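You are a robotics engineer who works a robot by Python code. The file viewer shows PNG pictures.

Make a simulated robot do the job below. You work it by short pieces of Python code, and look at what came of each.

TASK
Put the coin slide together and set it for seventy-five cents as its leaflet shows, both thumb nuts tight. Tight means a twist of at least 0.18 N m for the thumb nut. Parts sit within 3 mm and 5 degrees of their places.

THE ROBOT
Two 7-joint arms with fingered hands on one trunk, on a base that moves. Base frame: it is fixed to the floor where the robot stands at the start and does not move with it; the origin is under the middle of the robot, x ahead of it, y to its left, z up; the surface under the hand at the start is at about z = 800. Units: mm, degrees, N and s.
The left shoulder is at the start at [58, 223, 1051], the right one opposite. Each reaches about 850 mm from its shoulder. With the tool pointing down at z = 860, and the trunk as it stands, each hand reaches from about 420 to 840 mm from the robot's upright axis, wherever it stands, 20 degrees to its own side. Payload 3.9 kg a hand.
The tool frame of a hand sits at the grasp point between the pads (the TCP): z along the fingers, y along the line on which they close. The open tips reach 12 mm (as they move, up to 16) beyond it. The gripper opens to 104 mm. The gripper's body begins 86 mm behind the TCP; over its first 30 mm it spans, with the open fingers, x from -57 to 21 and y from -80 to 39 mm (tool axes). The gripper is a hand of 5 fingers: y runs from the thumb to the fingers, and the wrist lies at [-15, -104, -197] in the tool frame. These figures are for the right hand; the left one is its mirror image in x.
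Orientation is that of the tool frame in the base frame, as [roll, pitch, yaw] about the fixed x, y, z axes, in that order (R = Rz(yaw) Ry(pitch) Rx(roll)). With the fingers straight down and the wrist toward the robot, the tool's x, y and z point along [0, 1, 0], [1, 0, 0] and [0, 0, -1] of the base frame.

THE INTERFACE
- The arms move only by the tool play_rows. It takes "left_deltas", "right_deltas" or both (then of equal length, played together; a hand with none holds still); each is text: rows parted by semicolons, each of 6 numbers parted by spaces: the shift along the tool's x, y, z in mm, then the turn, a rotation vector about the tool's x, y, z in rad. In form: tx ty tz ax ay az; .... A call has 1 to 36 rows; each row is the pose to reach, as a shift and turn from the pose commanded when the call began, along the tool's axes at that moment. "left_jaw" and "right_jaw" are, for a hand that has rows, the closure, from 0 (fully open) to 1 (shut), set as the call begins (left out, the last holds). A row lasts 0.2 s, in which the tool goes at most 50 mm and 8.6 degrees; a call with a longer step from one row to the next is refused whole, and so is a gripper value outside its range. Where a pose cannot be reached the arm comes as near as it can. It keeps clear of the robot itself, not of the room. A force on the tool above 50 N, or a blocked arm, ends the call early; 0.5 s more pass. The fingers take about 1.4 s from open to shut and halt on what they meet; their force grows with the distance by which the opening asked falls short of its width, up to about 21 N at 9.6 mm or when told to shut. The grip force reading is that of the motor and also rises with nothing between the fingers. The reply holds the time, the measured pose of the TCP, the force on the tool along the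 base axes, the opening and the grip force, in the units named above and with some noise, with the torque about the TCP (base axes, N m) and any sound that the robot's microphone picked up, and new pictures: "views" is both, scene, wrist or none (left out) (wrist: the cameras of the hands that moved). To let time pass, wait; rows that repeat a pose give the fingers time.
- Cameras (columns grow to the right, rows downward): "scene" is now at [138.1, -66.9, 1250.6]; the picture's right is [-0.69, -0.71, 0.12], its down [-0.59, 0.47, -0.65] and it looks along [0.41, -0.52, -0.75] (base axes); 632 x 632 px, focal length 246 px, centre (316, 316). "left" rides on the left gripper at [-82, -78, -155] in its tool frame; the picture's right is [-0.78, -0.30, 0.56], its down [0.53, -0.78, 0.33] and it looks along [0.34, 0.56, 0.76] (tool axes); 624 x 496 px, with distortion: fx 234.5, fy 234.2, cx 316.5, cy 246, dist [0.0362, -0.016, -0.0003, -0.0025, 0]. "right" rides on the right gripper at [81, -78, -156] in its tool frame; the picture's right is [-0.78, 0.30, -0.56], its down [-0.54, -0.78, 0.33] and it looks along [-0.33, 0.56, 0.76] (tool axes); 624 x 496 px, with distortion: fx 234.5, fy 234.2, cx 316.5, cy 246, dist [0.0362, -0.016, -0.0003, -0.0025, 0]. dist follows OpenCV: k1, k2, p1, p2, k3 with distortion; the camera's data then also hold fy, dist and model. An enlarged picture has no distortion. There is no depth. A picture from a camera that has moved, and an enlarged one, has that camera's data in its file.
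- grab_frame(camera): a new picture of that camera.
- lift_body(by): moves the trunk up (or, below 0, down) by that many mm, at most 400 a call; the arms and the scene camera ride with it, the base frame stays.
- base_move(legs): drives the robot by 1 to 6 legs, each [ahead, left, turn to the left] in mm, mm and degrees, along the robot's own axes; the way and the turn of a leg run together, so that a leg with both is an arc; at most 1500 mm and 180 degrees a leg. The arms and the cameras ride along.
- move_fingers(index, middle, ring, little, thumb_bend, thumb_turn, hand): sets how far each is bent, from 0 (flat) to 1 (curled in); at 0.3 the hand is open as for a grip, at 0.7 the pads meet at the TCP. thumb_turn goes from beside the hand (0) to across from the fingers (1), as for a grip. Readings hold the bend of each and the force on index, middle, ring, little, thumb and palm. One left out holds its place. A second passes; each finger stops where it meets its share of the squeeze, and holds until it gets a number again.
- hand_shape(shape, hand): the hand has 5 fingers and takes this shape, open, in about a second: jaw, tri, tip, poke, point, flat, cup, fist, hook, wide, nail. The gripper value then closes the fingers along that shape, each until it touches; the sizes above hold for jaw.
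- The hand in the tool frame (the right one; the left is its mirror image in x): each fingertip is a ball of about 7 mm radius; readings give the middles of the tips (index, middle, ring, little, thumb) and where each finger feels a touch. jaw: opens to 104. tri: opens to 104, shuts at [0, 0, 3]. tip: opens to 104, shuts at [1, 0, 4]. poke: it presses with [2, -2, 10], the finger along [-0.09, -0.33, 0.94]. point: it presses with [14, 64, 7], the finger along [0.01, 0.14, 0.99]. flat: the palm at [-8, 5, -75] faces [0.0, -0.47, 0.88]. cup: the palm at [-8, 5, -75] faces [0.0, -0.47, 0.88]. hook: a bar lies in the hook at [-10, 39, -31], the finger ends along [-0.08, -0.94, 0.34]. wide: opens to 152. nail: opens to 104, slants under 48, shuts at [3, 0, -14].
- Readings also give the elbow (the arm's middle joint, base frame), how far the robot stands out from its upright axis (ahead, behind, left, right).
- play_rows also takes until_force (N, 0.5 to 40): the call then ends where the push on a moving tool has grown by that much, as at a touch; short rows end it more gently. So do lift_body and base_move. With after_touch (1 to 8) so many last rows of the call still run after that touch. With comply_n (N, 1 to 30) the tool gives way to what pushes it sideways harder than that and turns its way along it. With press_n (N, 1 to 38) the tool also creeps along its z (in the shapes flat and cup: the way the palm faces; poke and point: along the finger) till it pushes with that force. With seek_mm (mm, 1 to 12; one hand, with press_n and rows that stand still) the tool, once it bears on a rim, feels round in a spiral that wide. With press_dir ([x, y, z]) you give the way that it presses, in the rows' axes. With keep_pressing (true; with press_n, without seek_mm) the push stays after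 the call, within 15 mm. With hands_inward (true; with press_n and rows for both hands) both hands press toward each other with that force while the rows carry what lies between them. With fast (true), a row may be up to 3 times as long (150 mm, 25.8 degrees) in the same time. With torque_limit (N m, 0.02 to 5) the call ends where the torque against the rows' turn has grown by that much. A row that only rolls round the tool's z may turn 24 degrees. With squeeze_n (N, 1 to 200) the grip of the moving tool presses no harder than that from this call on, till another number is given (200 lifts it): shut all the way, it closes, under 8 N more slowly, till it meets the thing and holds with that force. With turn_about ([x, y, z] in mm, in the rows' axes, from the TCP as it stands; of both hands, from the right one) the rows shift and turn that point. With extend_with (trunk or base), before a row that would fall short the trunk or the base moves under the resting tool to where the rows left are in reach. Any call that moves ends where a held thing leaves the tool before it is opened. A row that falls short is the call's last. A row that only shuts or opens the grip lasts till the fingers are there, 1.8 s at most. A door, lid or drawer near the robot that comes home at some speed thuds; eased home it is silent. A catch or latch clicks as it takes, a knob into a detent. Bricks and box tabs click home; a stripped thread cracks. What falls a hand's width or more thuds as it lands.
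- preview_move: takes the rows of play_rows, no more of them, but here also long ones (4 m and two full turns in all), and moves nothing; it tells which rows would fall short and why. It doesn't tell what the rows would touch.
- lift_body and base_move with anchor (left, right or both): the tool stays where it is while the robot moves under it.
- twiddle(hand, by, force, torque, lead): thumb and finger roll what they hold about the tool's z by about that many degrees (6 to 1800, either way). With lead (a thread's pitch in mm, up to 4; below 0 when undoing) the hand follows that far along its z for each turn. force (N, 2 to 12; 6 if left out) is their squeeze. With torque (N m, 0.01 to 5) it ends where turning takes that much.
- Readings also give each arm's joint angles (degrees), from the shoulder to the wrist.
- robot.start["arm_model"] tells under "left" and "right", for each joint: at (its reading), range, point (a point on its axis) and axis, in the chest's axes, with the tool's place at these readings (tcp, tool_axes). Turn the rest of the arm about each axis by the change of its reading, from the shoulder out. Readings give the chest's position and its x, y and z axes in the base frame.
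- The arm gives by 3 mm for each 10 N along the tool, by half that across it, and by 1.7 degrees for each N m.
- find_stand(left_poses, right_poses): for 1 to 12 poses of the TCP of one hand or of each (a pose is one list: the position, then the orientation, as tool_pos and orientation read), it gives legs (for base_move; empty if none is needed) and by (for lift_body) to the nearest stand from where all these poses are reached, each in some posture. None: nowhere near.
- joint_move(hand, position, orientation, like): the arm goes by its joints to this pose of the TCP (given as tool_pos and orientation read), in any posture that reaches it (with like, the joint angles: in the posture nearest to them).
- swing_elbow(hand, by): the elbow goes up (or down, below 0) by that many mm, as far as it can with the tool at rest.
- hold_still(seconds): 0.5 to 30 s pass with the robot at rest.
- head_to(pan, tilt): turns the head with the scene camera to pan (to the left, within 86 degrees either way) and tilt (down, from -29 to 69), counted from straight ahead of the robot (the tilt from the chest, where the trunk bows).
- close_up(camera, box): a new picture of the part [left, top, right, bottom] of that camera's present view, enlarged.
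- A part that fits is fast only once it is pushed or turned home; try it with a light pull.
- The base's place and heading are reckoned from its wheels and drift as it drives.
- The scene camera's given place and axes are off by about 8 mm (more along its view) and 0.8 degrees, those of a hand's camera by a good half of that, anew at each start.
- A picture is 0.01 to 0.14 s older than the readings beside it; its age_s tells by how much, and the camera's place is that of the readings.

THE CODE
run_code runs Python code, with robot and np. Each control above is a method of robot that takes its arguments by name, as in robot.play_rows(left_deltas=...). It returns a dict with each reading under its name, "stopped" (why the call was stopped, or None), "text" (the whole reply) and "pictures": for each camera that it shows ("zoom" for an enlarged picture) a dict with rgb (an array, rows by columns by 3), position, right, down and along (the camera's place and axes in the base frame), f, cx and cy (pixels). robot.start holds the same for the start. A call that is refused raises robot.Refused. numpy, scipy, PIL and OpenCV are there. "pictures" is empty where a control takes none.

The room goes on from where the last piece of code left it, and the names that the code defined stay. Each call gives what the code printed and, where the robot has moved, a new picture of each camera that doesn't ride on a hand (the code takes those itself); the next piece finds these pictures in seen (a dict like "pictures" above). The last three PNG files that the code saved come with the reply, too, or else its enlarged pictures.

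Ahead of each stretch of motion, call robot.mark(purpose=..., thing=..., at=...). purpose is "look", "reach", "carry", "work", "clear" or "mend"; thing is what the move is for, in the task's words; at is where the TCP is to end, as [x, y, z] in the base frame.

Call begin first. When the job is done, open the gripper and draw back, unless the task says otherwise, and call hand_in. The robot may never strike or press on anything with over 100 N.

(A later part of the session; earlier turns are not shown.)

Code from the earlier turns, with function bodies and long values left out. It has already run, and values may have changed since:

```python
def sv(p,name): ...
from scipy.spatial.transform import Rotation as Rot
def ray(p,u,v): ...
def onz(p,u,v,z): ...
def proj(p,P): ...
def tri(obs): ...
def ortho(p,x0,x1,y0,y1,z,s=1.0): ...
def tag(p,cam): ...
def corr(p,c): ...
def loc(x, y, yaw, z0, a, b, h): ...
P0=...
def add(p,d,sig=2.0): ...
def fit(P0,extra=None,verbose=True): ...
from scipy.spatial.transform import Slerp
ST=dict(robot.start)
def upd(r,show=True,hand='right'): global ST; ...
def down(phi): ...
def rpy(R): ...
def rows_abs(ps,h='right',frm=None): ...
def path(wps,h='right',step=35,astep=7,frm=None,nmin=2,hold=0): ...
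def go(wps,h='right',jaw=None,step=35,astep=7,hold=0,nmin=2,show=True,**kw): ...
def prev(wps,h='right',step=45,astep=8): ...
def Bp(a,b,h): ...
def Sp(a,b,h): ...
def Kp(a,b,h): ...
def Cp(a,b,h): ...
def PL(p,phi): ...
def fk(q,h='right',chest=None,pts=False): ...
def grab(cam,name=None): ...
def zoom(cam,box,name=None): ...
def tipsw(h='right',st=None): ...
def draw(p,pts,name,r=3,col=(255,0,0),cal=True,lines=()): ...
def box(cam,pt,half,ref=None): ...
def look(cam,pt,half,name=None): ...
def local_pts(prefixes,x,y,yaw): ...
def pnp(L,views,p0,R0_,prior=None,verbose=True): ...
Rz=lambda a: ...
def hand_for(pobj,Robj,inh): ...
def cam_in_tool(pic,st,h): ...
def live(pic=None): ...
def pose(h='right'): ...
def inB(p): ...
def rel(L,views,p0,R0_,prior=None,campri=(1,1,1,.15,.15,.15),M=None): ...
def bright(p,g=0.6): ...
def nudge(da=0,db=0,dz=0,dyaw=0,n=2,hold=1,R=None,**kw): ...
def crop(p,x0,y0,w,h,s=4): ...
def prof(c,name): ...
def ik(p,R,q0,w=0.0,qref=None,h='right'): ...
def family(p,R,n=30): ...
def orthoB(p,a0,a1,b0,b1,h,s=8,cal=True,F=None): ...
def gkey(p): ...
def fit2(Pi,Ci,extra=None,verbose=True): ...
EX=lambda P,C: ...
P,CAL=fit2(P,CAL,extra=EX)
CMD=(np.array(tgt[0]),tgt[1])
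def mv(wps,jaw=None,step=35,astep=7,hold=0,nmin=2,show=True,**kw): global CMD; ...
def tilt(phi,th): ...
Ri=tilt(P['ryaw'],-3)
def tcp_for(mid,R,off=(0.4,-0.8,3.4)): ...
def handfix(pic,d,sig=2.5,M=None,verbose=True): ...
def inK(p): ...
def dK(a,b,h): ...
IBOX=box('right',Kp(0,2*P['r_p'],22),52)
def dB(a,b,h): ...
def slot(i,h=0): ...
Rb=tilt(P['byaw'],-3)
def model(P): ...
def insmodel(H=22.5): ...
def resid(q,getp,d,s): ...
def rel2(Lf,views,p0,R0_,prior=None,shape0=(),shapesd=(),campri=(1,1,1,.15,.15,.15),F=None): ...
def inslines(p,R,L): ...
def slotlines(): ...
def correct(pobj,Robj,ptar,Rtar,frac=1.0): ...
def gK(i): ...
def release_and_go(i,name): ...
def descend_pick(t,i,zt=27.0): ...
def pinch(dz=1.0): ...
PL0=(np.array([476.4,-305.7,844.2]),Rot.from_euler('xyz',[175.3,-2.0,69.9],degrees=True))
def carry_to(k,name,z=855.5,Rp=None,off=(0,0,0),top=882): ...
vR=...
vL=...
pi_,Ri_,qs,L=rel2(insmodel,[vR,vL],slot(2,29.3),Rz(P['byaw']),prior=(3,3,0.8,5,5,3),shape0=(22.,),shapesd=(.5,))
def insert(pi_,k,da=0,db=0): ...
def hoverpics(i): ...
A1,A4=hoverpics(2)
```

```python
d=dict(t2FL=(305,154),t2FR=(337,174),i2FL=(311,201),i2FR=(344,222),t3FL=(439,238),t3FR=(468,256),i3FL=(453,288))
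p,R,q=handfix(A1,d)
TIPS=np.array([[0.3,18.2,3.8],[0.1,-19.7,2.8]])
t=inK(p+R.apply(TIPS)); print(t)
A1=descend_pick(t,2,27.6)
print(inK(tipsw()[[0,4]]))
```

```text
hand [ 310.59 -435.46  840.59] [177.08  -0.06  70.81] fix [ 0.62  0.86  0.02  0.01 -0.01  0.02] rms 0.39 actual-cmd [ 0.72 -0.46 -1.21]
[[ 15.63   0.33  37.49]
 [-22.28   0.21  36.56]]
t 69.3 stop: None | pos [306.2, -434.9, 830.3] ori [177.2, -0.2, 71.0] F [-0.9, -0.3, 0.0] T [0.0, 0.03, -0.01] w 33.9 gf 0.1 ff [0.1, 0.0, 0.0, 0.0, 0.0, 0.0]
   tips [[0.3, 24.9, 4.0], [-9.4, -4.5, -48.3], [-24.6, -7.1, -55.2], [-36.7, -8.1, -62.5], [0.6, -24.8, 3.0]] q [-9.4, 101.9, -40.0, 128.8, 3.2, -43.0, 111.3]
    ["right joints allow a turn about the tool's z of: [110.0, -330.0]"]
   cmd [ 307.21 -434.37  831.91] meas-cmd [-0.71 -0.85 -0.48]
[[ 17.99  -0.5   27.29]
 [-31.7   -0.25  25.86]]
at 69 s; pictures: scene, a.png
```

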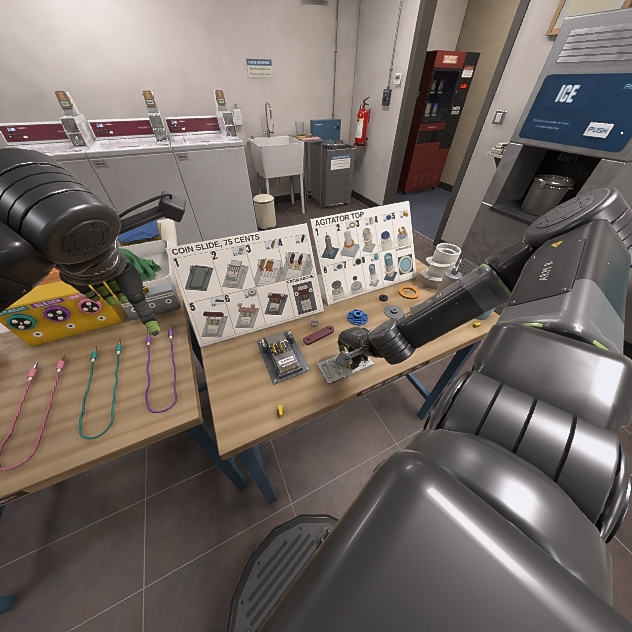

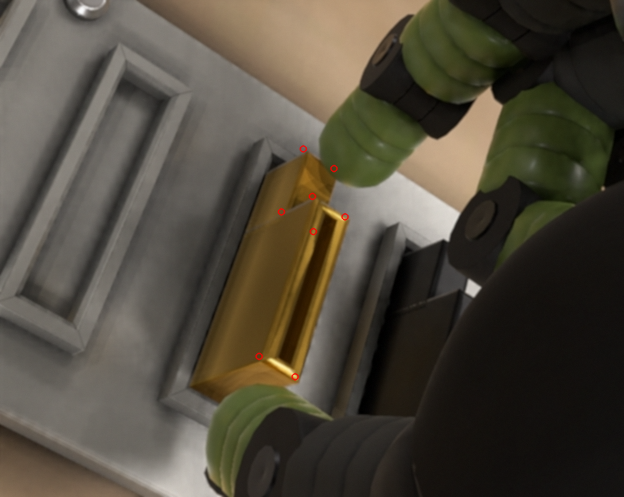

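```python
def pinch(dz=0,da=0,db=0):
    return mv([(CMD[0]+dK(da,db,dz),Ri)],jaw=1.0,squeeze_n=10,hold=5)
r=pinch(-0.8,0.3,0.3)
A1=zoom('right',IBOX,'a.png')
```

```text
t 71.1 stop: None | pos [306.5, -434.4, 830.0] ori [177.2, -0.2, 71.0] F [-0.2, 0.1, 0.3] T [0.0, -0.02, -0.01] w 23.1 gf 10.1 ff [9.3, 0.0, 0.1, 0.1, 9.5, 0.0]
   tips [[-0.2, 17.5, 3.9], [-8.4, -4.1, -57.7], [-25.3, -6.5, -63.5], [-36.8, -7.3, -68.4], [-0.2, -19.6, 3.9]] q [-9.4, 101.8, -39.9, 128.8, 3.3, -43.1, 111.2]
    ["right joints allow a turn about the tool's z of: [110.0, -330.0]"]
   cmd [ 307.59 -434.18  831.11] meas-cmd [-0.83 -0.51  0.05]
at 71 s; pictures: scene, a.png
```

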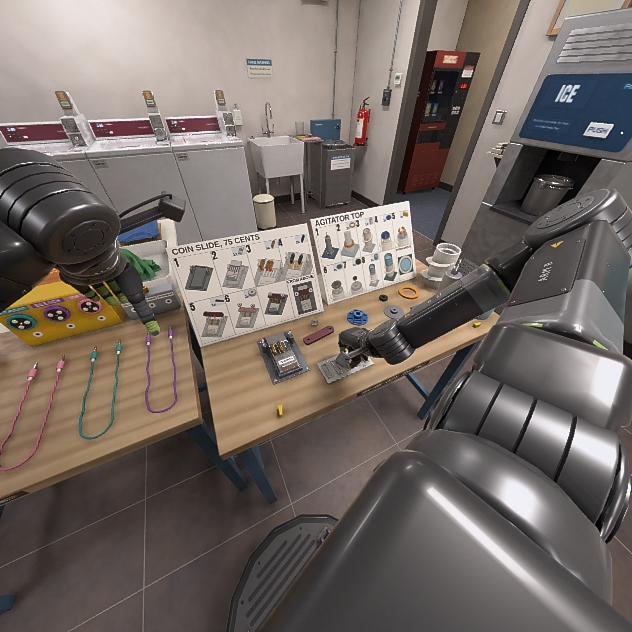

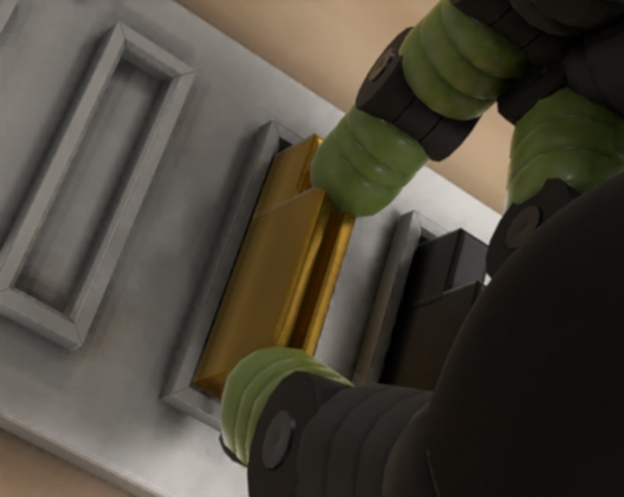

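```python
Rhalf=Slerp([0,1],Rot.concatenate([Rb,PL0[1]]))(0.5)
A1,A4=carry_to(3,'third brass insert',z=857,Rp=Rhalf,off=(0,-0.3,0),top=884)
```

```text
t 72.5 stop: stopped in row 5 (right hand): the held thing left the tool; the commanded pose is now the measured one | pos [323.9, -421.8, 873.9] ori [177.0, -0.4, 70.9] F [0.3, 1.9, 0.2] T [0.02, 0.0, 0.01] w 12.6 gf 9.9 ff [0.0, 0.0, 0.0, 0.1, 0.0, 0.0]
   tips [[2.2, 3.9, 1.1], [-9.4, -3.3, -58.5], [-24.7, -4.5, -65.4], [-37.3, -6.8, -70.1], [1.0, -6.8, 0.2]] q [-9.8, 107.5, -33.2, 132.3, 12.6, -43.4, 108.9]
    ["right joints allow a turn about the tool's z of: [110.0, -340.0]", 'stopped in row 5 (right hand): the held thing left the tool; the commanded pose is now the measured one']
   cmd [ 324.17 -423.94  874.9 ] meas-cmd [ 0.11  0.87 -0.51]
{'studL': [-363, -964], 'studR': [72, -614], 'pssNL': [-481, -625], 'pssNR': [-172, -408], 'pssFL': [-334, -741], 'pssFR': [-64, -536], 'dF0': [-328, -736], 'dN0': [-474, -620], 'dF1': [-274, -695], 'dN1': [-411, -576], 'dF2': [-221, -654], 'dN2': [-350, -533], 'dF3': [-169, -615], 'dN3': [-292, -492], 'dF4': [-119, -577], 'dN4': [-234, -451], 'dF5': [-70, -540], 'dN5': [-179, -412]}
{'studL': [28, 153], 'studR': [747, 8], 'pssNL': [206, 428], 'pssNR': [686, 363], 'pssFL': [101, 206], 'pssFR': [543, 125], 'dF0': [110, 205], 'dN0': [216, 427], 'dF1': [189, 190], 'dN1': [301, 415], 'dF2': [270, 175], 'dN2': [389, 403], 'dF3': [355, 159], 'dN3': [481, 391], 'dF4': [442, 143], 'dN4': [576, 378], 'dF5': [532, 127], 'dN5': [674, 365]}
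at 73 s; pictures: scene, a.png, b.png
```

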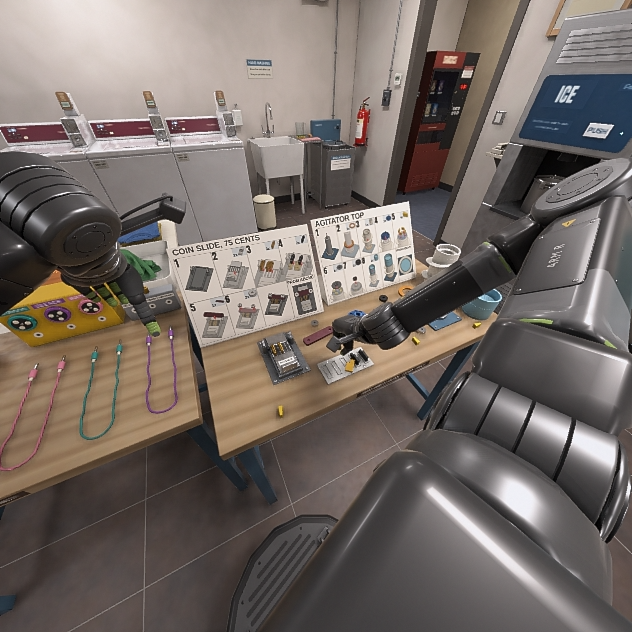

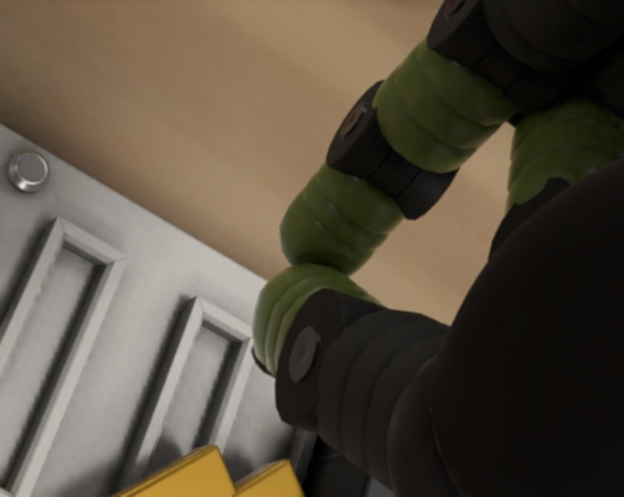

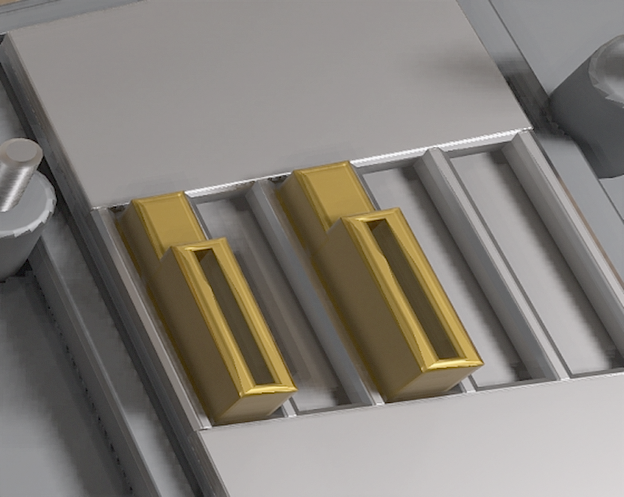

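```python
R5=grab('right','c.png')
A1=look('right',Kp(-15,-5,8),50,'a.png')
A3=look('scene',Kp(-15,-5,8),24,'b.png')
print(ST['right_fingertips'],pose()[0])
```

```text
[[2.2, 3.9, 1.1], [-9.4, -3.3, -58.5], [-24.7, -4.5, -65.4], [-37.3, -6.8, -70.1], [1.0, -6.8, 0.2]] [ 323.63 -424.35  874.91]
at 73 s; pictures: c.png, a.png, b.png
```

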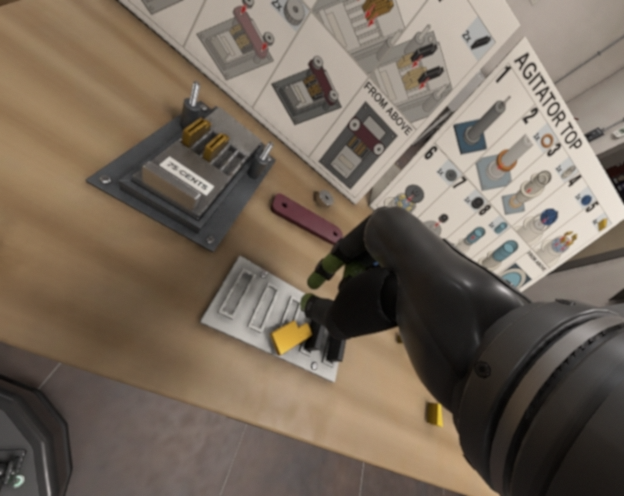

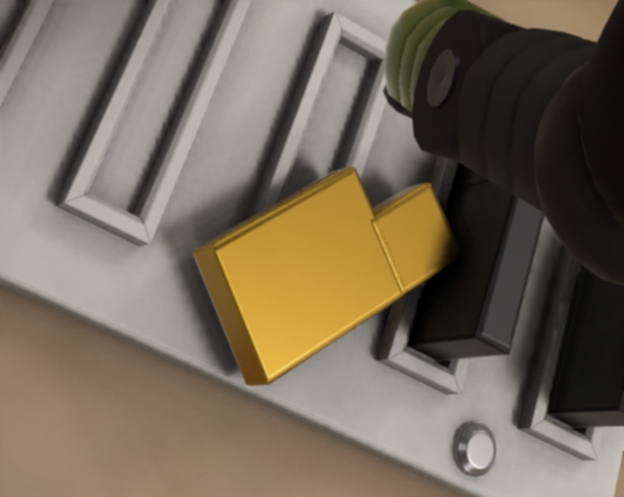

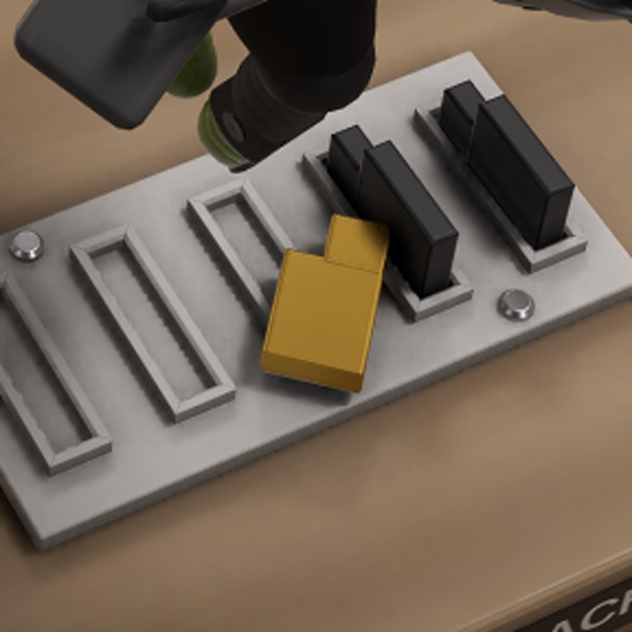

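```python
P0.update(k_L=23.5,k_w=7,k_h=7.2,k_a=0.15)
_model2=model
def model(P):
    m=_model2(P)
    for i in range(5):
        for n,sa in (('N',-1),('F',1)):
            for l,sb in (('L',1),('R',-1)):
                m['k%d'%i+n+l]=loc(P['rx'],P['ry'],P['ryaw'],P['z0'],P.get('k_a',.15)+sa*P.get('k_L',23.5),(2-i)*P['r_p']+sb*P.get('k_w',7),P.get('k_h',7.2))
    return m
sR=dict(i3NL=(481,334),i3NR=(510,351),k1NL=(62,206),k1NR=(151,240),k2FL=(334,13),k3NL=(383,358),k3NR=(462,394),k4NR=(592,459))
sS=dict(k0NL=(51,457),k0NR=(111,437),k1NL=(176,405),k1NR=(235,387),k1FL=(70,242),k1FR=(128,225),k2FL=(187,194),k2FR=(246,178),k3NL=(415,307),k3NR=(473,289),k3FL=(303,150),k4NL=(531,259),k4NR=(587,241),k4FL=(414,108),rpNL=(41,541),rpFR=(468,51),i3NL=(435,239),i3NR=(459,232),i3FL=(364,148),i3FR=(389,141),t3FL=(330,132),t3FR=(355,125),i4NL=(549,193),i4NR=(574,186),t4FL=(441,87),t4FR=(468,81))
add(A1,sR,3); add(A3,sS,3)
P,CAL=fit2(P,CAL,extra=EX)
vR=(A1,sR,dict(iNR=(217,249),iNL=(194,251),bNR=(270,382),bNL=(247,384),iFR=(357,170),tNR=(376,219),tFR=(432,185),bFR=(460,256)),2.5)
vS=(A3,sS,dict(iNR=(263,350),iNL=(261,369),bNR=(363,372),bNL=(360,391),iFR=(287,251),tNR=(327,257),tFR=(333,215),bFR=(390,224)),2.5)
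pf,Rf,qs,L=rel2(insmodel,[vR,vS],Kp(-22,-15,10.5),Rz(-64)*Rot.from_euler('x',-90,degrees=True),shape0=(22.,),shapesd=(.7,))
print(inK(pf),Rf.as_matrix())
for k,v in L.items(): print(k,inK(pf+Rf.apply(v)))
```

```text
z0=800.2(0.5) bx=467.5(0.7) by=-325.7(0.7) byaw=-19.2(0.2) b_L=83.6(0.3) b_W=55.5(0.2) b_h=2.4(0.5) b_sa=75.2(0.3) b_sb=47.0(0.2) b_sh=4.5(0.6) b_ua=33.9(0.4) b_ub=42.1(0.2) b_uh=58.3(0.7) b_rL=76.4(0.3) b_rW=34.7(0.2) b_rh=16.4(0.6) sx=463.1(0.8) sy=-167.7(0.7) syaw=-40.8(0.2) s_L=70.0(0.3) s_W=28.3(0.1) s_h=9.3(0.5) s_f=31.7(0.3) s_n=-11.4(0.2) s_lf=-32.9(0.2) s_ln=-47.0(0.3) s_lw=22.2(0.1) s_hf=-62.0(0.3) s_hn=-69.2(0.3) s_hw=21.3(0.1) s_hh=28.4(0.6) rx=312.6(0.8) ry=-436.2(0.8) ryaw=-19.1(0.2) r_L=35.8(0.3) r_W=76.0(0.3) r_h=3.9(0.9) r_p=30.1(0.1) i_n=-19.8(0.3) i_f=7.7(0.3) i_t=20.2(0.3) i_w=3.2(0.1) i_h=26.6(0.8) i_th=17.4(0.8) cx=445.1(1.0) cy=-462.1(1.0) cyaw=-10.8(0.4) c_h=8.8(1.1) n1x=492.5(2.0) n1y=-487.2(2.2) n2x=222.0(1.6) n2y=-717.7(3.4) n_h=12.9(2.4) pa=-0.3(0.3) pb=-0.2(0.2) ph=15.6(0.6) pyaw=-0.2(0.2) k_L=23.8(0.2) k_w=7.3(0.2) k_h=9.0(0.9) k_a=-0.0(0.4)
{'scene': array([-1.22, -0.99, 12.66, -0.38, -0.22,  0.33]), 'right': array([-0.05, -1.8 , -8.02,  0.13,  0.11,  0.03]), 'left': array([-1.27,  0.16,  1.35, -0.25, -0.31,  0.17])}
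([('left', 'brFR', [-3.1, 3.7]), ('right', 'studL', [1.9, -4.6]), ('right', 'brFR', [3.4, 0.3]), ('scene', 'sbNL', [4.9, 2.9]), ('right', 'pssNR', [3.5, 6.4]), ('scene', 'k0NL', [-1.1, 7.0])], np.float64(0.5841337095058355))
in base [-130.63 -169.44   11.42] rpy [-88.87   0.46 -40.44] shape [21.28] sd [0.3  0.69 1.13 1.02 1.45 0.44 0.24] rms 0.8 cams [[-0.5, -0.6, 0.2, 0.1, -0.0, 0.0], [-0.3, 0.2, -0.3, -0.0, -0.0, -0.0]]
[-20.69 -14.03  11.42] [[ 0.51  0.01  0.86]
 [-0.86  0.02  0.51]
 [-0.01 -1.    0.02]]
bNL [-35.83  -1.     8.28]
bFL [ -5.5  -26.92   7.96]
iNL [-22.01  15.17   8.7 ]
iFL [-1.1  -2.69  8.48]
tNL [-6.95 -9.53  8.3 ]
tFL [  2.48 -17.58   8.2 ]
bNR [-35.88  -1.13  14.88]
bFR [ -5.54 -27.05  14.56]
iNR [-22.05  15.04  15.3 ]
iFR [-1.15 -2.82 15.08]
tNR [-6.99 -9.66 14.9 ]
tFR [  2.43 -17.72  14.8 ]
at 73 s; pictures: none, as the robot has not moved
```

```python
from scipy.spatial import ConvexHull, cKDTree
rim=[]
for i in range(5):
    b0=(2-i)*P['r_p']
    for a in np.arange(-23.8,23.81,0.7):
        for b in np.arange(-7.3,7.31,0.73):
            if abs(a)>=21.3 or abs(b)>=4.8: rim.append((a,b0+b))
rim=np.array(rim); T=cKDTree(rim)
def inside(l): return ((l[:,0]>-19.5)&(l[:,0]<7)&(l[:,1]>0.5)&(l[:,1]<21.3))|((l[:,0]>=7)&(l[:,0]<19.5)&(l[:,1]>0.5)&(l[:,1]<12.3))
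def score(x,y,psi,aA=-11):
    c,s=np.cos(np.radians(psi)),np.sin(np.radians(psi)); M=np.array([[c,-s],[s,c]])
    W=lambda pts:np.array(pts)@M.T+[x,y]
    l=(rim-[x,y])@M; sup=l[inside(l)]
    if len(sup)<5: return None
    try: h=ConvexHull(sup)
    except: return None
    stab=-np.max(h.equations[:,:2]@[-1.5,9.5]+h.equations[:,2])
    cB=T.query(W([(sg*d,9) for sg in(-1,1) for d in (26,28.5,31)]))[0]
    cA=T.query(W([(aA,hh) for hh in (-6,-9,28,31)]))[0]
    return stab,cB.min(),cA.min()
print('now',[ (aA,np.round(score(-20.69,-14.03,-40.4,aA),1)) for aA in (-14,-12,-11,-10,-8,-6)])
best=[]
for psi in range(-50,31,5):
    bb=[]
    for x in np.arange(-30,31,1.5):
        for y in np.arange(15,75,1.5):
            sc=score(x,y,psi)
            if sc: bb.append((min(sc[0]+3,sc[1],sc[2]+1),psi,x,y,*sc))
    bb.sort(reverse=True); print(np.round(bb[0],1),np.round(bb[3],1))
```

```text
now [(-14, array([6.9, 0.2, 4.2])), (-12, array([6.9, 0.2, 5.4])), (-11, array([6.9, 0.2, 6.1])), (-10, array([6.9, 0.2, 6.5])), (-8, array([6.9, 0.2, 5.2])), (-6, array([6.9, 0.2, 3.9]))]
[  4.8 -50.   12.   57.    3.3  13.    3.8] [  4.8 -50.   10.5  57.    3.3  11.7   3.8]
[  4.3 -45.    7.5  57.    2.7  11.3   3.3] [  4.3 -45.    9.   57.    2.7  12.5   3.3]
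[  5.3 -40.  -16.5  57.    2.3   5.7   5. ] [  5.3 -40.  -25.5  57.    2.3   5.7  14. ]
[  6.2 -35.  -22.5  54.    4.9   6.2  11.2] [  6.2 -35.  -19.5  54.    4.9   6.2   8.2]
[  5.9 -30.  -24.   51.    3.3   5.9  12.8] [  5.9 -30.  -16.5  51.    7.1   5.9   5.5]
[  6.2 -25.  -16.5  49.5   5.8   6.2   6.7] [  6.2 -25.  -19.5  49.5   5.8   6.2   9.2]
[  6.  -20.  -13.5  46.5   3.    6.8   5.4] [  6.  -20.  -19.5  46.5   3.    6.8   9.1]
[  4.8 -15.  -15.   15.    1.8   5.8   4.5] [  4.8 -15.  -21.   15.    1.8   5.8   5.1]
[  4.  -10.  -22.5  25.5   1.5   4.    4.2] [  3.9 -10.  -22.5  57.    0.9   4.   10.6]
[  4.9  -5.  -19.5  36.    3.6   4.9   4. ] [  4.6  -5.  -18.   54.    3.9   4.6   6.9]
[  6.2   0.  -18.   36.    4.3   7.6   5.2] [  5.8   0.  -19.5  34.5   2.8   6.1   6.7]
[  5.4   5.  -18.   34.5   3.5   6.7   4.4] [  5.    5.  -19.5  36.    2.    5.2   5.9]
[  4.6  10.  -18.   31.5   1.6   7.2   4. ] [  4.5  10.  -18.   16.5   2.7   4.5   3.5]
[ 4.7 15.  -1.5 57.   1.7  4.9  4.5] [ 4.7 15.  -7.5 57.   1.7  4.9  4.6]
[  5.5  20.  -10.5  25.5   3.5   5.5   6. ] [  5.4  20.  -13.5  25.5   3.5   5.4   6. ]
[ 6.3 25.  -7.5 55.5  4.   7.1  5.3] [ 6.3 25.  -4.5 55.5  4.   7.1  5.3]
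[ 6.  30.  -3.  57.   3.   6.3  6.3] [ 6.  30.  -9.  57.   3.  10.3  6.3]
at 73 s; pictures: none, as the robot has not moved
```

```python
def roll(phi,rho,th=0):
    # heading phi, wrist leaning to the hand's left (camera side) by rho
    return down(phi)*Rot.from_euler('y',-rho,degrees=True)*Rot.from_euler('x',th,degrees=True)
print(roll(0,45).apply([0,0,-100]))
ry=P['ryaw']
poses_={'Apick':(Kp(-22,1.5,16),down(ry-40.4+90)),'Aplace':(Kp(-23,64,16),down(ry-25+90)),'Bpick':(Kp(-14,58,15),roll(ry-25,48)),'Bpick0':(Kp(-18,45,15),roll(ry,50)),'Bplace':(Kp(0,60,20),roll(ry,-42))}
q=np.array(ST['right_joint angles'])
for k,(p,R) in poses_.items():
    print(k); family(p,R,14)
```

```text
[ 0.   70.71 70.71]
Apick
[-54.  67.  30. 113.  86. -38. -32.] margin 12 elbow [ -73. -527. 1116.]
[-44.  59.  29. 113.  81. -48. -34.] margin 22 elbow [ -87. -507. 1073.]
[-28.  41.  32. 113.  72. -69. -40.] margin 31 elbow [ -88. -445.  982.]
[-24.  37.  33. 113.  69. -74. -42.] margin 31 elbow [ -81. -426.  962.]
[ -12.  104.  -41.  113. -164.   -5. -120.] margin 0 elbow [  46. -542. 1263.]
[-32. 114. -30. 113.  75.  14.   7.] margin 31 elbow [  97. -526. 1293.]
[ -30.   44.   31.  113. -107.   66.  142.] margin 30 elbow [ -90. -456.  996.]
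[ 38.  99. -82. 113. -70.  12. 139.] margin 31 elbow [   0. -549. 1225.]
[  63.   99. -103.  113.  -77.   16.  144.] margin 28 elbow [ -14. -549. 1211.]
[ 81.   1. 119. 113. 129. 101.  27.] margin 14 elbow [ 335. -244. 1132.]
[ 99.  14. 133. 113. 115.  81.  15.] margin 14 elbow [ 329. -314. 1226.]
Aplace
[ -48.  123.  -15.  114. -109.  -18. -172.] margin 0 elbow [ 161. -499. 1300.]
[ -45.  118.  -13.  114. -121.  -13. -163.] margin 9 elbow [ 137. -514. 1288.]
[ -45.  118.  -13.  114. -122.  -13. -162.] margin 10 elbow [ 136. -514. 1288.]
[ -43.  114.  -12.  114. -137.  -10. -149.] margin 23 elbow [ 121. -522. 1279.]
[ -41.  110.  -12.  114. -164.   -7. -124.] margin 0 elbow [ 104. -530. 1268.]
[-36. 103. -11. 114. 135. -10. -67.] margin 29 elbow [  72. -542. 1242.]
[ -8.  23.  31. 114.  60. -95. -55.] margin 20 elbow [ -16. -359.  904.]
[-28.  97. -14. 114. -66.  15. 130.] margin 30 elbow [  49. -548. 1220.]
[ -11.   28.   28.  114. -116.   89.  128.] margin 26 elbow [ -30. -385.  919.]
[  8.  92. -46. 114. -75.  21. 136.] margin 30 elbow [  29. -550. 1198.]
[ 30.  91. -67. 114. -76.  21. 136.] margin 30 elbow [  27. -550. 1195.]
[  65.   91. -102.  114.  -77.   22.  137.] margin 30 elbow [  24. -550. 1191.]
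Bpick
[   5.   12.  -13.  108.  -49. -112.   20.] margin 3 elbow [  57. -285.  881.]
[  79.   44. -122.  108.   50. -111.  104.] margin 4 elbow [ 256. -436. 1137.]
[  80.   43. -124.  108. -129.  110.  -76.] margin 5 elbow [ 258. -434. 1141.]
[  89.   38. -136.  108. -121.  103.  -70.] margin 11 elbow [ 282. -412. 1174.]
Bpick0
[ -9. -18.  12. 121. -58. -63. -14.] margin 5 elbow [ -21. -122.  889.]
[   1.   39.  -32.  121.  -28. -108.   30.] margin 7 elbow [  29. -418.  937.]
[  16.   51.  -54.  121.  -13. -114.   48.] margin 1 elbow [  83. -465.  990.]
[  21.   52.  -59.  121.   -9. -115.   52.] margin 0 elbow [  95. -471. 1002.]
[  90.   39. -147.  121.   36. -102.  105.] margin 0 elbow [ 275. -421. 1179.]
[ -8. -23.  16. 121. 121.  59. 163.] margin 0 elbow [-14. -99. 897.]
[  -7.   24.  -17.  121.  140.   99. -164.] margin 8 elbow [ -10. -350.  899.]
[  63.   55. -110.  121. -164.  113.  -99.] margin 0 elbow [ 191. -479. 1097.]
Bplace
[ -23.   96.  -34.  110.  -91.  -21. -138.] margin 34 elbow [  39. -549. 1212.]
[  32.  -11.   86.  110.   22. -115.  -40.] margin 0 elbow [ 183. -180.  921.]
[  82.   94. -133.  110. -100.  -12. -135.] margin 14 elbow [   3. -550. 1188.]
[-56.  73.  17. 110. -56.   5. 172.] margin 0 elbow [ -53. -536. 1134.]
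[  60.   93. -112.  110.   83.   14.   44.] margin 34 elbow [  11. -550. 1194.]
[ 68.  -3. 120. 110. 158. 115.  97.] margin 0 elbow [ 312. -224. 1060.]
[ 95.  23. 145. 110. 125.  90.  65.] margin 2 elbow [ 314. -358. 1203.]
[ 98.  26. 147. 110. 122.  86.  63.] margin 0 elbow [ 305. -376. 1216.]
at 73 s; pictures: none, as the robot has not moved
```

```python
CMD=((np.array(ST['right_tool_pos'])+pose()[0])/2,pose()[1])
def chain(x,y,psi,r1,r2,pk=0):
    c,s=np.cos(np.radians(psi)),np.sin(np.radians(psi)); W=lambda a,h,z:Kp(x+c*a-s*h,y+s*a+c*h,z)
    RA=down(ry-40.4+90); RA2=down(ry+psi+90); RB=roll(ry+psi,r1); RB2=roll(ry,-r2)
    b=(2-pk)*30.1
    return [(Kp(-22,1.5,40),RA),(Kp(-22,1.5,16),RA),(Kp(-22,1.5,40),RA),(W(-11,11,40),RA2),(W(-11,11,16),RA2),(W(-11,11,50),RA2),(W(0,9,50),down(ry+psi)),(W(0,9,40),RB),(W(0,9,15),RB),(W(0,9,50),RB),(Kp(0,b,50),down(ry)),(Kp(0,b,50),RB2),(Kp(0,b,20),RB2),(Kp(0,b,60),RB2),(Kp(0,b,60),Ri),(Kp(0,b,30),Ri)]
for args in [(-18,36,0,45,45),(-18,49.5,-25,42,45),(-18,49.5,-25,35,45),(-7.5,55.5,25,50,40)]:
    r=robot.preview_move(right_deltas=rows_abs(chain(*args),frm=CMD)); print(args,r['text'].split('\n')[0])
```

```text
(-18, 36, 0, 45, 45) every row is in reach
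(-18, 49.5, -25, 42, 45) every row is in reach
(-18, 49.5, -25, 35, 45) every row is in reach
(-7.5, 55.5, 25, 50, 40) right hand would fall short: row 13 (row 13: joint 3, 7 at its end (1 is at the shoulder); short by 12.0 mm and 1.0 degrees; another posture of the arm reaches the last pose; with extend_with the robot looks for a place from which the rows are in reach)
at 73 s; pictures: scene
```

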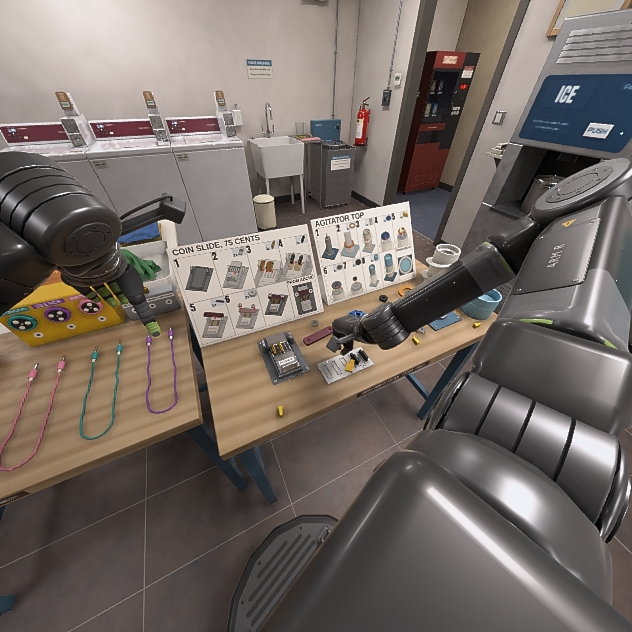

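```python
hA=np.degrees(np.arctan2(Rf.as_matrix()[1,2],Rf.as_matrix()[0,2])); print(hA)
RA=tilt(hA,-1.5)
midA=pf+Rf.apply([-10,0,10.8-0.8]); midA[2]=P['z0']+13.5
gA=tcp_for(midA,RA,(0.3,-0.7,3.4)); print(gA,inK(gA))
robot.mark(purpose='mend',thing='fallen brass insert',at=[float(v) for v in gA])
r=mv([(gA+[0,0,32],RA),(gA+[0,0,15],RA)],jaw=0.70,step=15,astep=6,hold=2)
A1=look('right',Kp(-15,0,12),55,'a.png'); q=corr(A1,CAL['right'])
L=insmodel(21.6)
print({k:np.round(proj(q,pf+Rf.apply(v))[0]).astype(int).tolist() for k,v in L.items()})
print({k:np.round(proj(q,v)[0]).astype(int).tolist() for k,v in model(P).items() if k[:2] in('k1','k2','k3','i3')})
A3=look('scene',Kp(-15,0,12),24,'b.png')
```

```text
30.34415604483328
[ 292.67 -428.96  817.14] [-21.17   0.34  16.92]
t 75.8 stop: None | pos [292.8, -427.6, 832.0] ori [178.3, 0.0, 120.4] F [0.3, 0.6, 0.2] T [-0.01, 0.01, 0.03] w 29.1 gf 0.0 ff [0.0, 0.0, 0.1, 0.1, 0.0, 0.1]
   tips [[-0.1, 23.1, 4.1], [-8.9, -3.7, -47.4], [-25.0, -7.1, -55.5], [-36.0, -9.3, -62.0], [-0.2, -24.4, 2.3]] q [8.1, 103.9, -56.8, 115.1, -20.2, 5.6, 94.0]
    ["right joints allow a turn about the tool's z of: [160.0, -290.0]"]
   cmd [ 292.67 -428.96  832.14] meas-cmd [ 0.22  0.15 -0.36]
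{'bNL': [195, 291], 'bFL': [394, 403], 'iNL': [243, 170], 'iFL': [373, 250], 'tNL': [358, 298], 'tFL': [414, 332], 'bNR': [216, 284], 'bFR': [418, 399], 'iNR': [264, 161], 'iFR': [396, 243], 'tNR': [381, 292], 'tFR': [438, 326]}
{'i3NL': [395, 416], 'i3NR': [408, 461], 'i3FL': [525, 364], 'i3FR': [538, 405], 'k1NL': [197, 44], 'k1NR': [221, 129], 'k1FL': [412, 13], 'k1FR': [436, 87], 'k2NL': [247, 221], 'k2NR': [272, 312], 'k2FL': [462, 168], 'k2FR': [488, 246], 'k3NL': [300, 410], 'k3NR': [327, 507], 'k3FL': [515, 331], 'k3FR': [542, 414]}
at 76 s; pictures: scene, a.png, b.png
```

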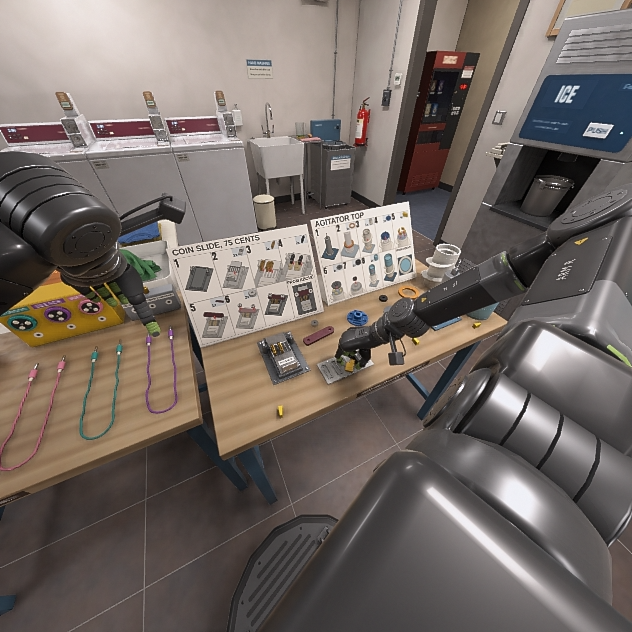

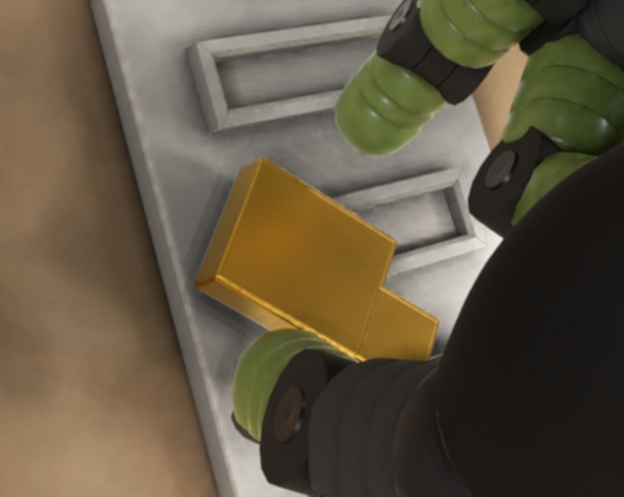

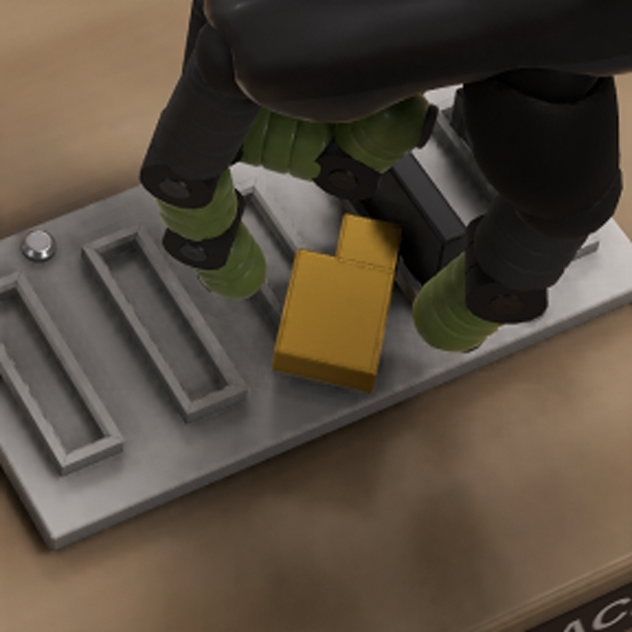

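```python
c=gA+RA.apply([0,-0.6,0])
r=mv([(c+[0,0,9],RA),(c+[0,0,-1.0],RA)],jaw=0.745,step=2,until_force=2.0,hold=1)
print(inK(tipsw()[[0,4]]))
A1=look('right',Kp(-15,0,12),55,'a.png')
A3=look('scene',Kp(-15,0,12),24,'b.png')
```

```text
t 78.2 stop: stopped in row 10 (right hand): the force on the tool changed by as much as was asked; the commanded pose now lies on the row's line, as far along as the tool got | pos [291.9, -428.7, 818.5] ori [178.3, 0.0, 120.4] F [-0.1, -0.5, 1.3] T [-0.01, 0.01, -0.05] w 26.7 gf 0.0 ff [0.0, 0.1, 0.0, 0.0, 0.9, 0.0]
   tips [[-0.9, 19.8, 3.0], [-7.9, -4.0, -46.3], [-24.9, -7.5, -55.2], [-36.7, -7.3, -62.8], [-0.3, -21.9, 3.2]] q [7.3, 101.8, -56.7, 113.6, -20.7, 5.3, 93.2]
    ["right joints allow a turn about the tool's z of: [160.0, -280.0]", "stopped in row 10 (right hand): the force on the tool changed by as much as was asked; the commanded pose now lies on the row's line, as far along as the tool got"]
   cmd [ 292.15 -429.26  818.89] meas-cmd [ 1.06 -0.88  0.  ]
[[ -8.4   14.87  15.87]
 [-35.9  -16.45  14.43]]
at 78 s; pictures: scene, a.png, b.png
```

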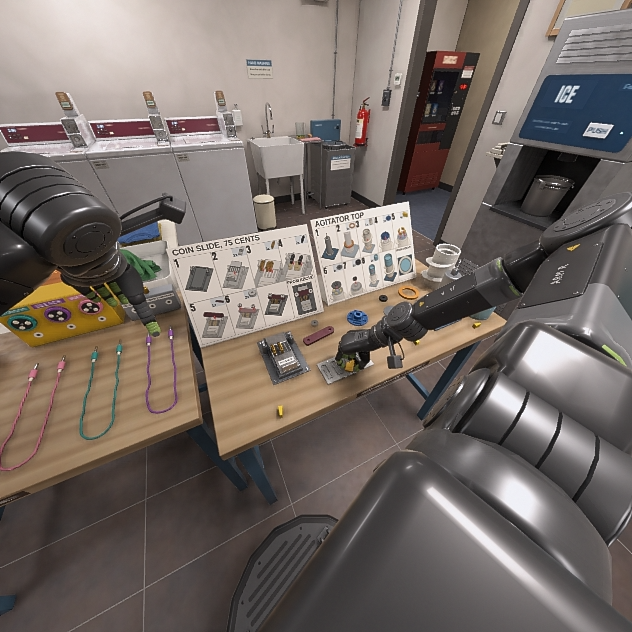

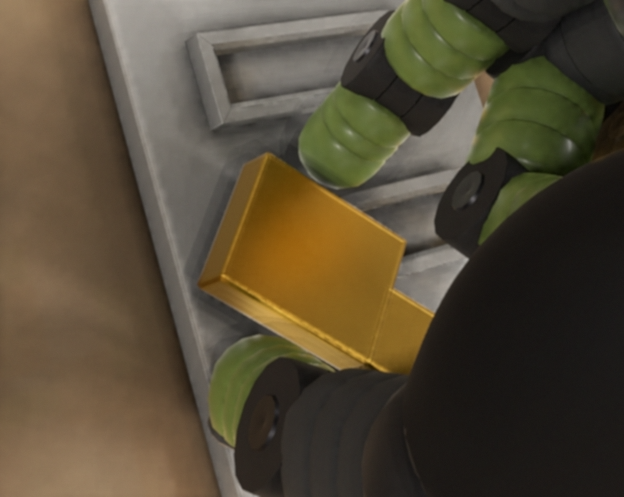

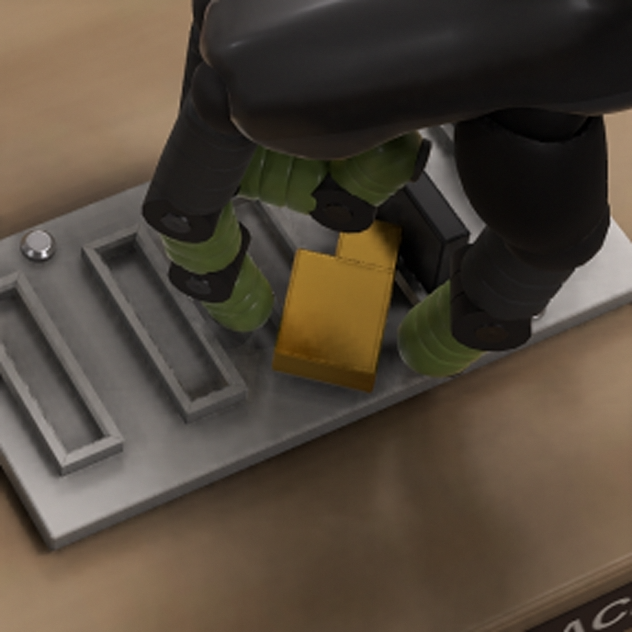

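```python
def about(pt_tool,dR_tool,lift=0):
    c,R=CMD; R2=R*dR_tool; return c+R.apply(pt_tool)-R2.apply(pt_tool)+[0,0,lift],R2
w=about([0,-21,3],Rot.from_euler('x',2.7,degrees=True),0.2)
r=mv([w],jaw=1.0,squeeze_n=10,hold=6)
print(inK(tipsw()[[0,4]]))
A1=look('right',Kp(-15,0,12),55,'a.png')
A3=look('scene',Kp(-15,0,12),24,'b.png')
```

```text
t 80.3 stop: None | pos [293.1, -427.0, 819.3] ori [-178.8, -0.3, 120.5] F [0.3, 0.1, 2.1] T [0.04, -0.02, -0.01] w 18.0 gf 10.4 ff [11.5, 0.0, 0.1, 0.0, 9.1, 0.0]
   tips [[-0.8, 13.4, 4.6], [-7.6, -2.8, -58.3], [-25.9, -5.0, -65.0], [-37.0, -6.5, -69.4], [0.9, -16.8, 2.8]] q [-8.5, 104.2, -42.4, 113.8, -23.4, 4.3, 99.4]
    ["right joints allow a turn about the tool's z of: [160.0, -290.0]"]
   cmd [ 292.27 -429.19  818.1 ] meas-cmd [1.13 0.7  0.75]
[[-12.2   11.96  14.19]
 [-33.02  -9.92  16.63]]
at 80 s; pictures: scene, a.png, b.png
```

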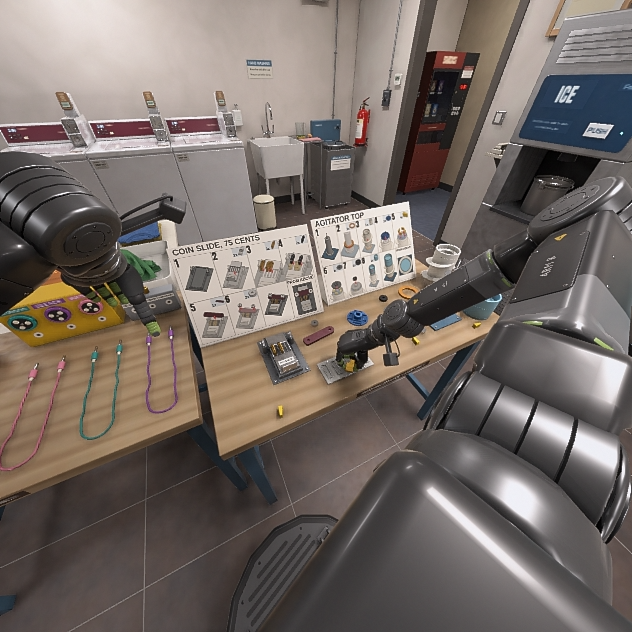

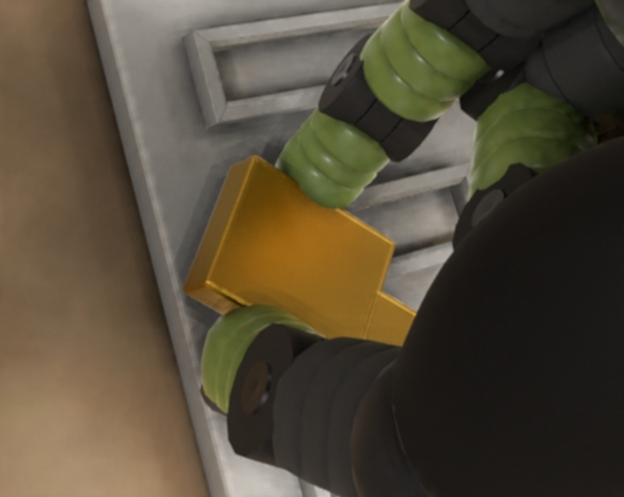

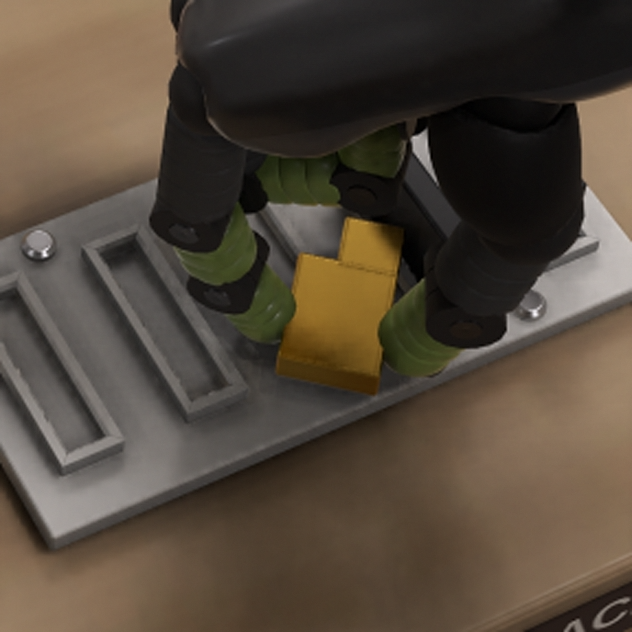

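```python
pf2=pf+Rf.apply([0,0,-0.7])
ptar=Kp(-18,49.8,11.6); D=Rz(15.4)
c,Rc=CMD
cT=ptar+D.apply(c-pf2); cT[2]=c[2]; RT=D*Rc
robot.mark(purpose='mend',thing='fallen brass insert',at=[float(v) for v in cT])
r=mv([(c+[0,0,4]+dK(0,0.8,0),Rc),(c+[0,0,11]+dK(0,5,0),Rc),(cT+[0,0,11]+dK(0,-6,0),RT),(cT+[0,0,7],RT)],step=6,astep=3,hold=2)
A1=look('right',Kp(-15,55,15),55,'a.png'); q=corr(A1,CAL['right'])
print({k:np.round(proj(q,v)[0]).astype(int).tolist() for k,v in model(P).items() if k[:2] in('k1','k2','k0','rp')})
A3=look('scene',Kp(-15,50,12),24,'b.png'); q=corr(A3,CAL['scene'])
print({k:np.round(proj(q,v)[0]).astype(int).tolist() for k,v in model(P).items() if k[:2] in('k1','k2','k0','rp')})
```

```text
t 83.6 stop: None | pos [313.1, -367.3, 824.5] ori [-178.9, 0.1, 135.7] F [0.7, 0.0, -1.0] T [-0.01, 0.01, 0.03] w 17.9 gf 9.9 ff [8.7, 0.1, 0.0, 0.0, 8.6, 0.1]
   tips [[0.1, 15.3, 3.9], [-8.2, -1.9, -59.2], [-25.9, -5.0, -65.0], [-37.1, -5.6, -69.9], [0.9, -16.8, 2.8]] q [-35.8, 108.5, -13.1, 115.7, -28.4, 6.6, 99.9]
    ["right joints allow a turn about the tool's z of: [120.0, -140.0]"]
   cmd [ 312.5  -368.73  825.1 ] meas-cmd [ 0.76 -0.1  -0.51]
{'rpNL': [155, 121], 'rpNR': [170, 1399], 'rpFL': [500, 151], 'rpFR': [606, 1185], 'k0NL': [239, 173], 'k0NR': [242, 269], 'k0FL': [472, 188], 'k0FR': [480, 274], 'k1NL': [245, 375], 'k1NR': [249, 482], 'k1FL': [489, 368], 'k1FR': [498, 462], 'k2NL': [253, 600], 'k2NR': [257, 719], 'k2FL': [508, 566], 'k2FR': [518, 669]}
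{'rpNL': [248, 463], 'rpNR': [854, 202], 'rpFL': [98, 203], 'rpFR': [677, -25], 'k0NL': [259, 389], 'k0NR': [320, 363], 'k0FL': [157, 217], 'k0FR': [217, 193], 'k1NL': [384, 336], 'k1NR': [444, 311], 'k1FL': [279, 169], 'k1FR': [336, 146], 'k2NL': [506, 284], 'k2NR': [564, 260], 'k2FL': [397, 122], 'k2FR': [453, 99]}
at 84 s; pictures: scene, a.png, b.png
```

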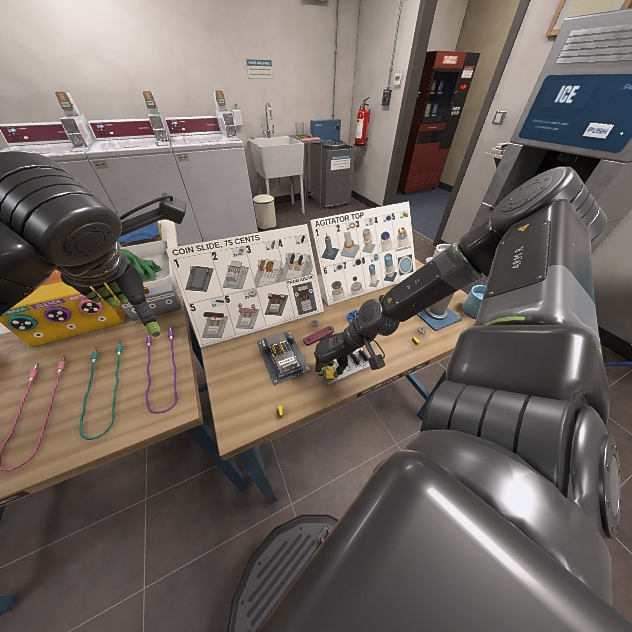

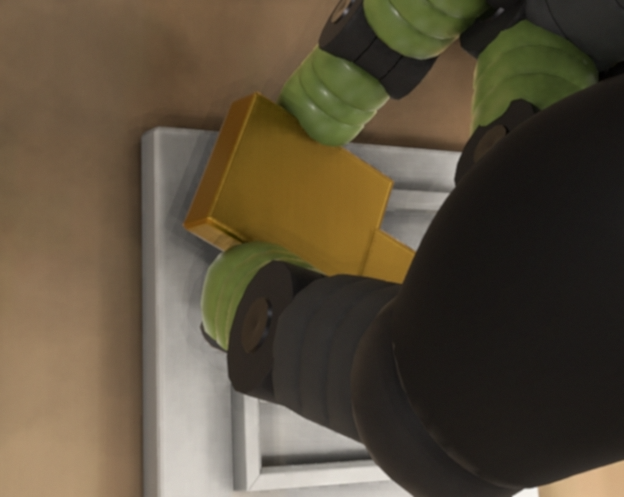

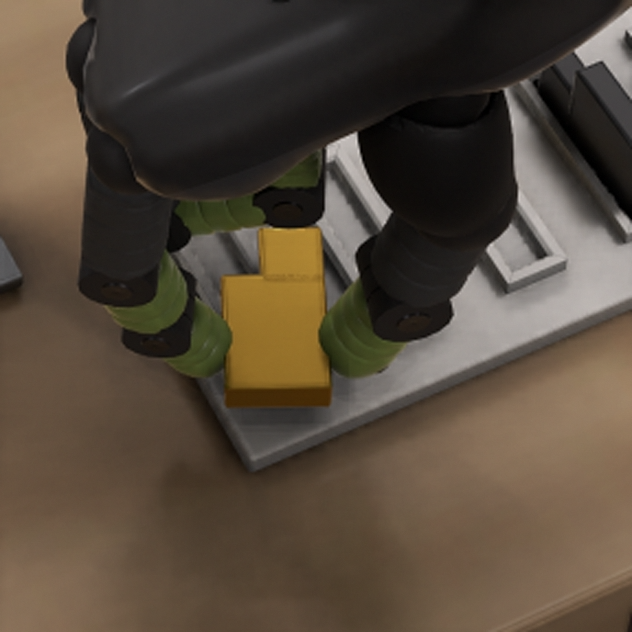

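```python
vR=(A1,dict(rpNL=(155,128),k1NR=(245,490)),dict(iNR=(257,93),iNL=(236,99),bNR=(206,220),bNL=(186,226),iFR=(393,180),tNR=(379,228)),2.5)
vS=(A3,dict(rpNL=(251,464),k2NL=(507,283),k2NR=(566,260)),dict(iNR=(226,390),iNL=(226,406),bNR=(331,388),bNL=(331,405),iFR=(222,276),tNR=(260,275),tFR=(259,229),bFR=(321,228)),2.5)
pf,Rf,qs,L=rel2(insmodel,[vR,vS],Kp(-18,50,18),Rz(-44)*Rot.from_euler('x',-90,degrees=True),prior=(5,5,1,5,5,5),shape0=(21.6,),shapesd=(.5,))
print(inK(pf),Rf.as_matrix())
o=inK(pf); psi=np.degrees(np.arctan2(Rf.as_matrix()[1,0],Rf.as_matrix()[0,0]))-ry; print(psi)
for dx,dy in [(0,0),(1,0),(-1,0),(0,1),(0,-1),(2,0),(0,2),(0,-2)]: print(dx,dy,np.round(score(o[0]+dx,o[1]+dy,psi),1))
```

```text
in base [-128.85 -105.11   18.37] rpy [-90.06   1.25 -24.99] shape [21.66] sd [0.45 0.32 0.68 1.19 1.1  0.53 0.27] rms 0.46 cams [[0.2, -0.7, 0.1, 0.1, -0.0, -0.0], [-0.2, -0.1, -0.1, 0.0, -0.0, 0.0]]
[-18.83  50.3   18.37] [[ 0.72 -0.02  0.7 ]
 [-0.7   0.01  0.72]
 [-0.02 -1.   -0.  ]]
-25.06061465719873
0 0 [6.6 5.5 8.3]
1 0 [6.6 5.5 7.4]
-1 0 [6.6 5.5 9.2]
0 1 [7.  4.5 7.9]
0 -1 [5.6 6.5 8.7]
2 0 [6.6 5.5 6.5]
0 2 [6.  3.5 7.7]
0 -2 [4.6 5.9 9.3]
at 84 s; pictures: none, as the robot has not moved
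```

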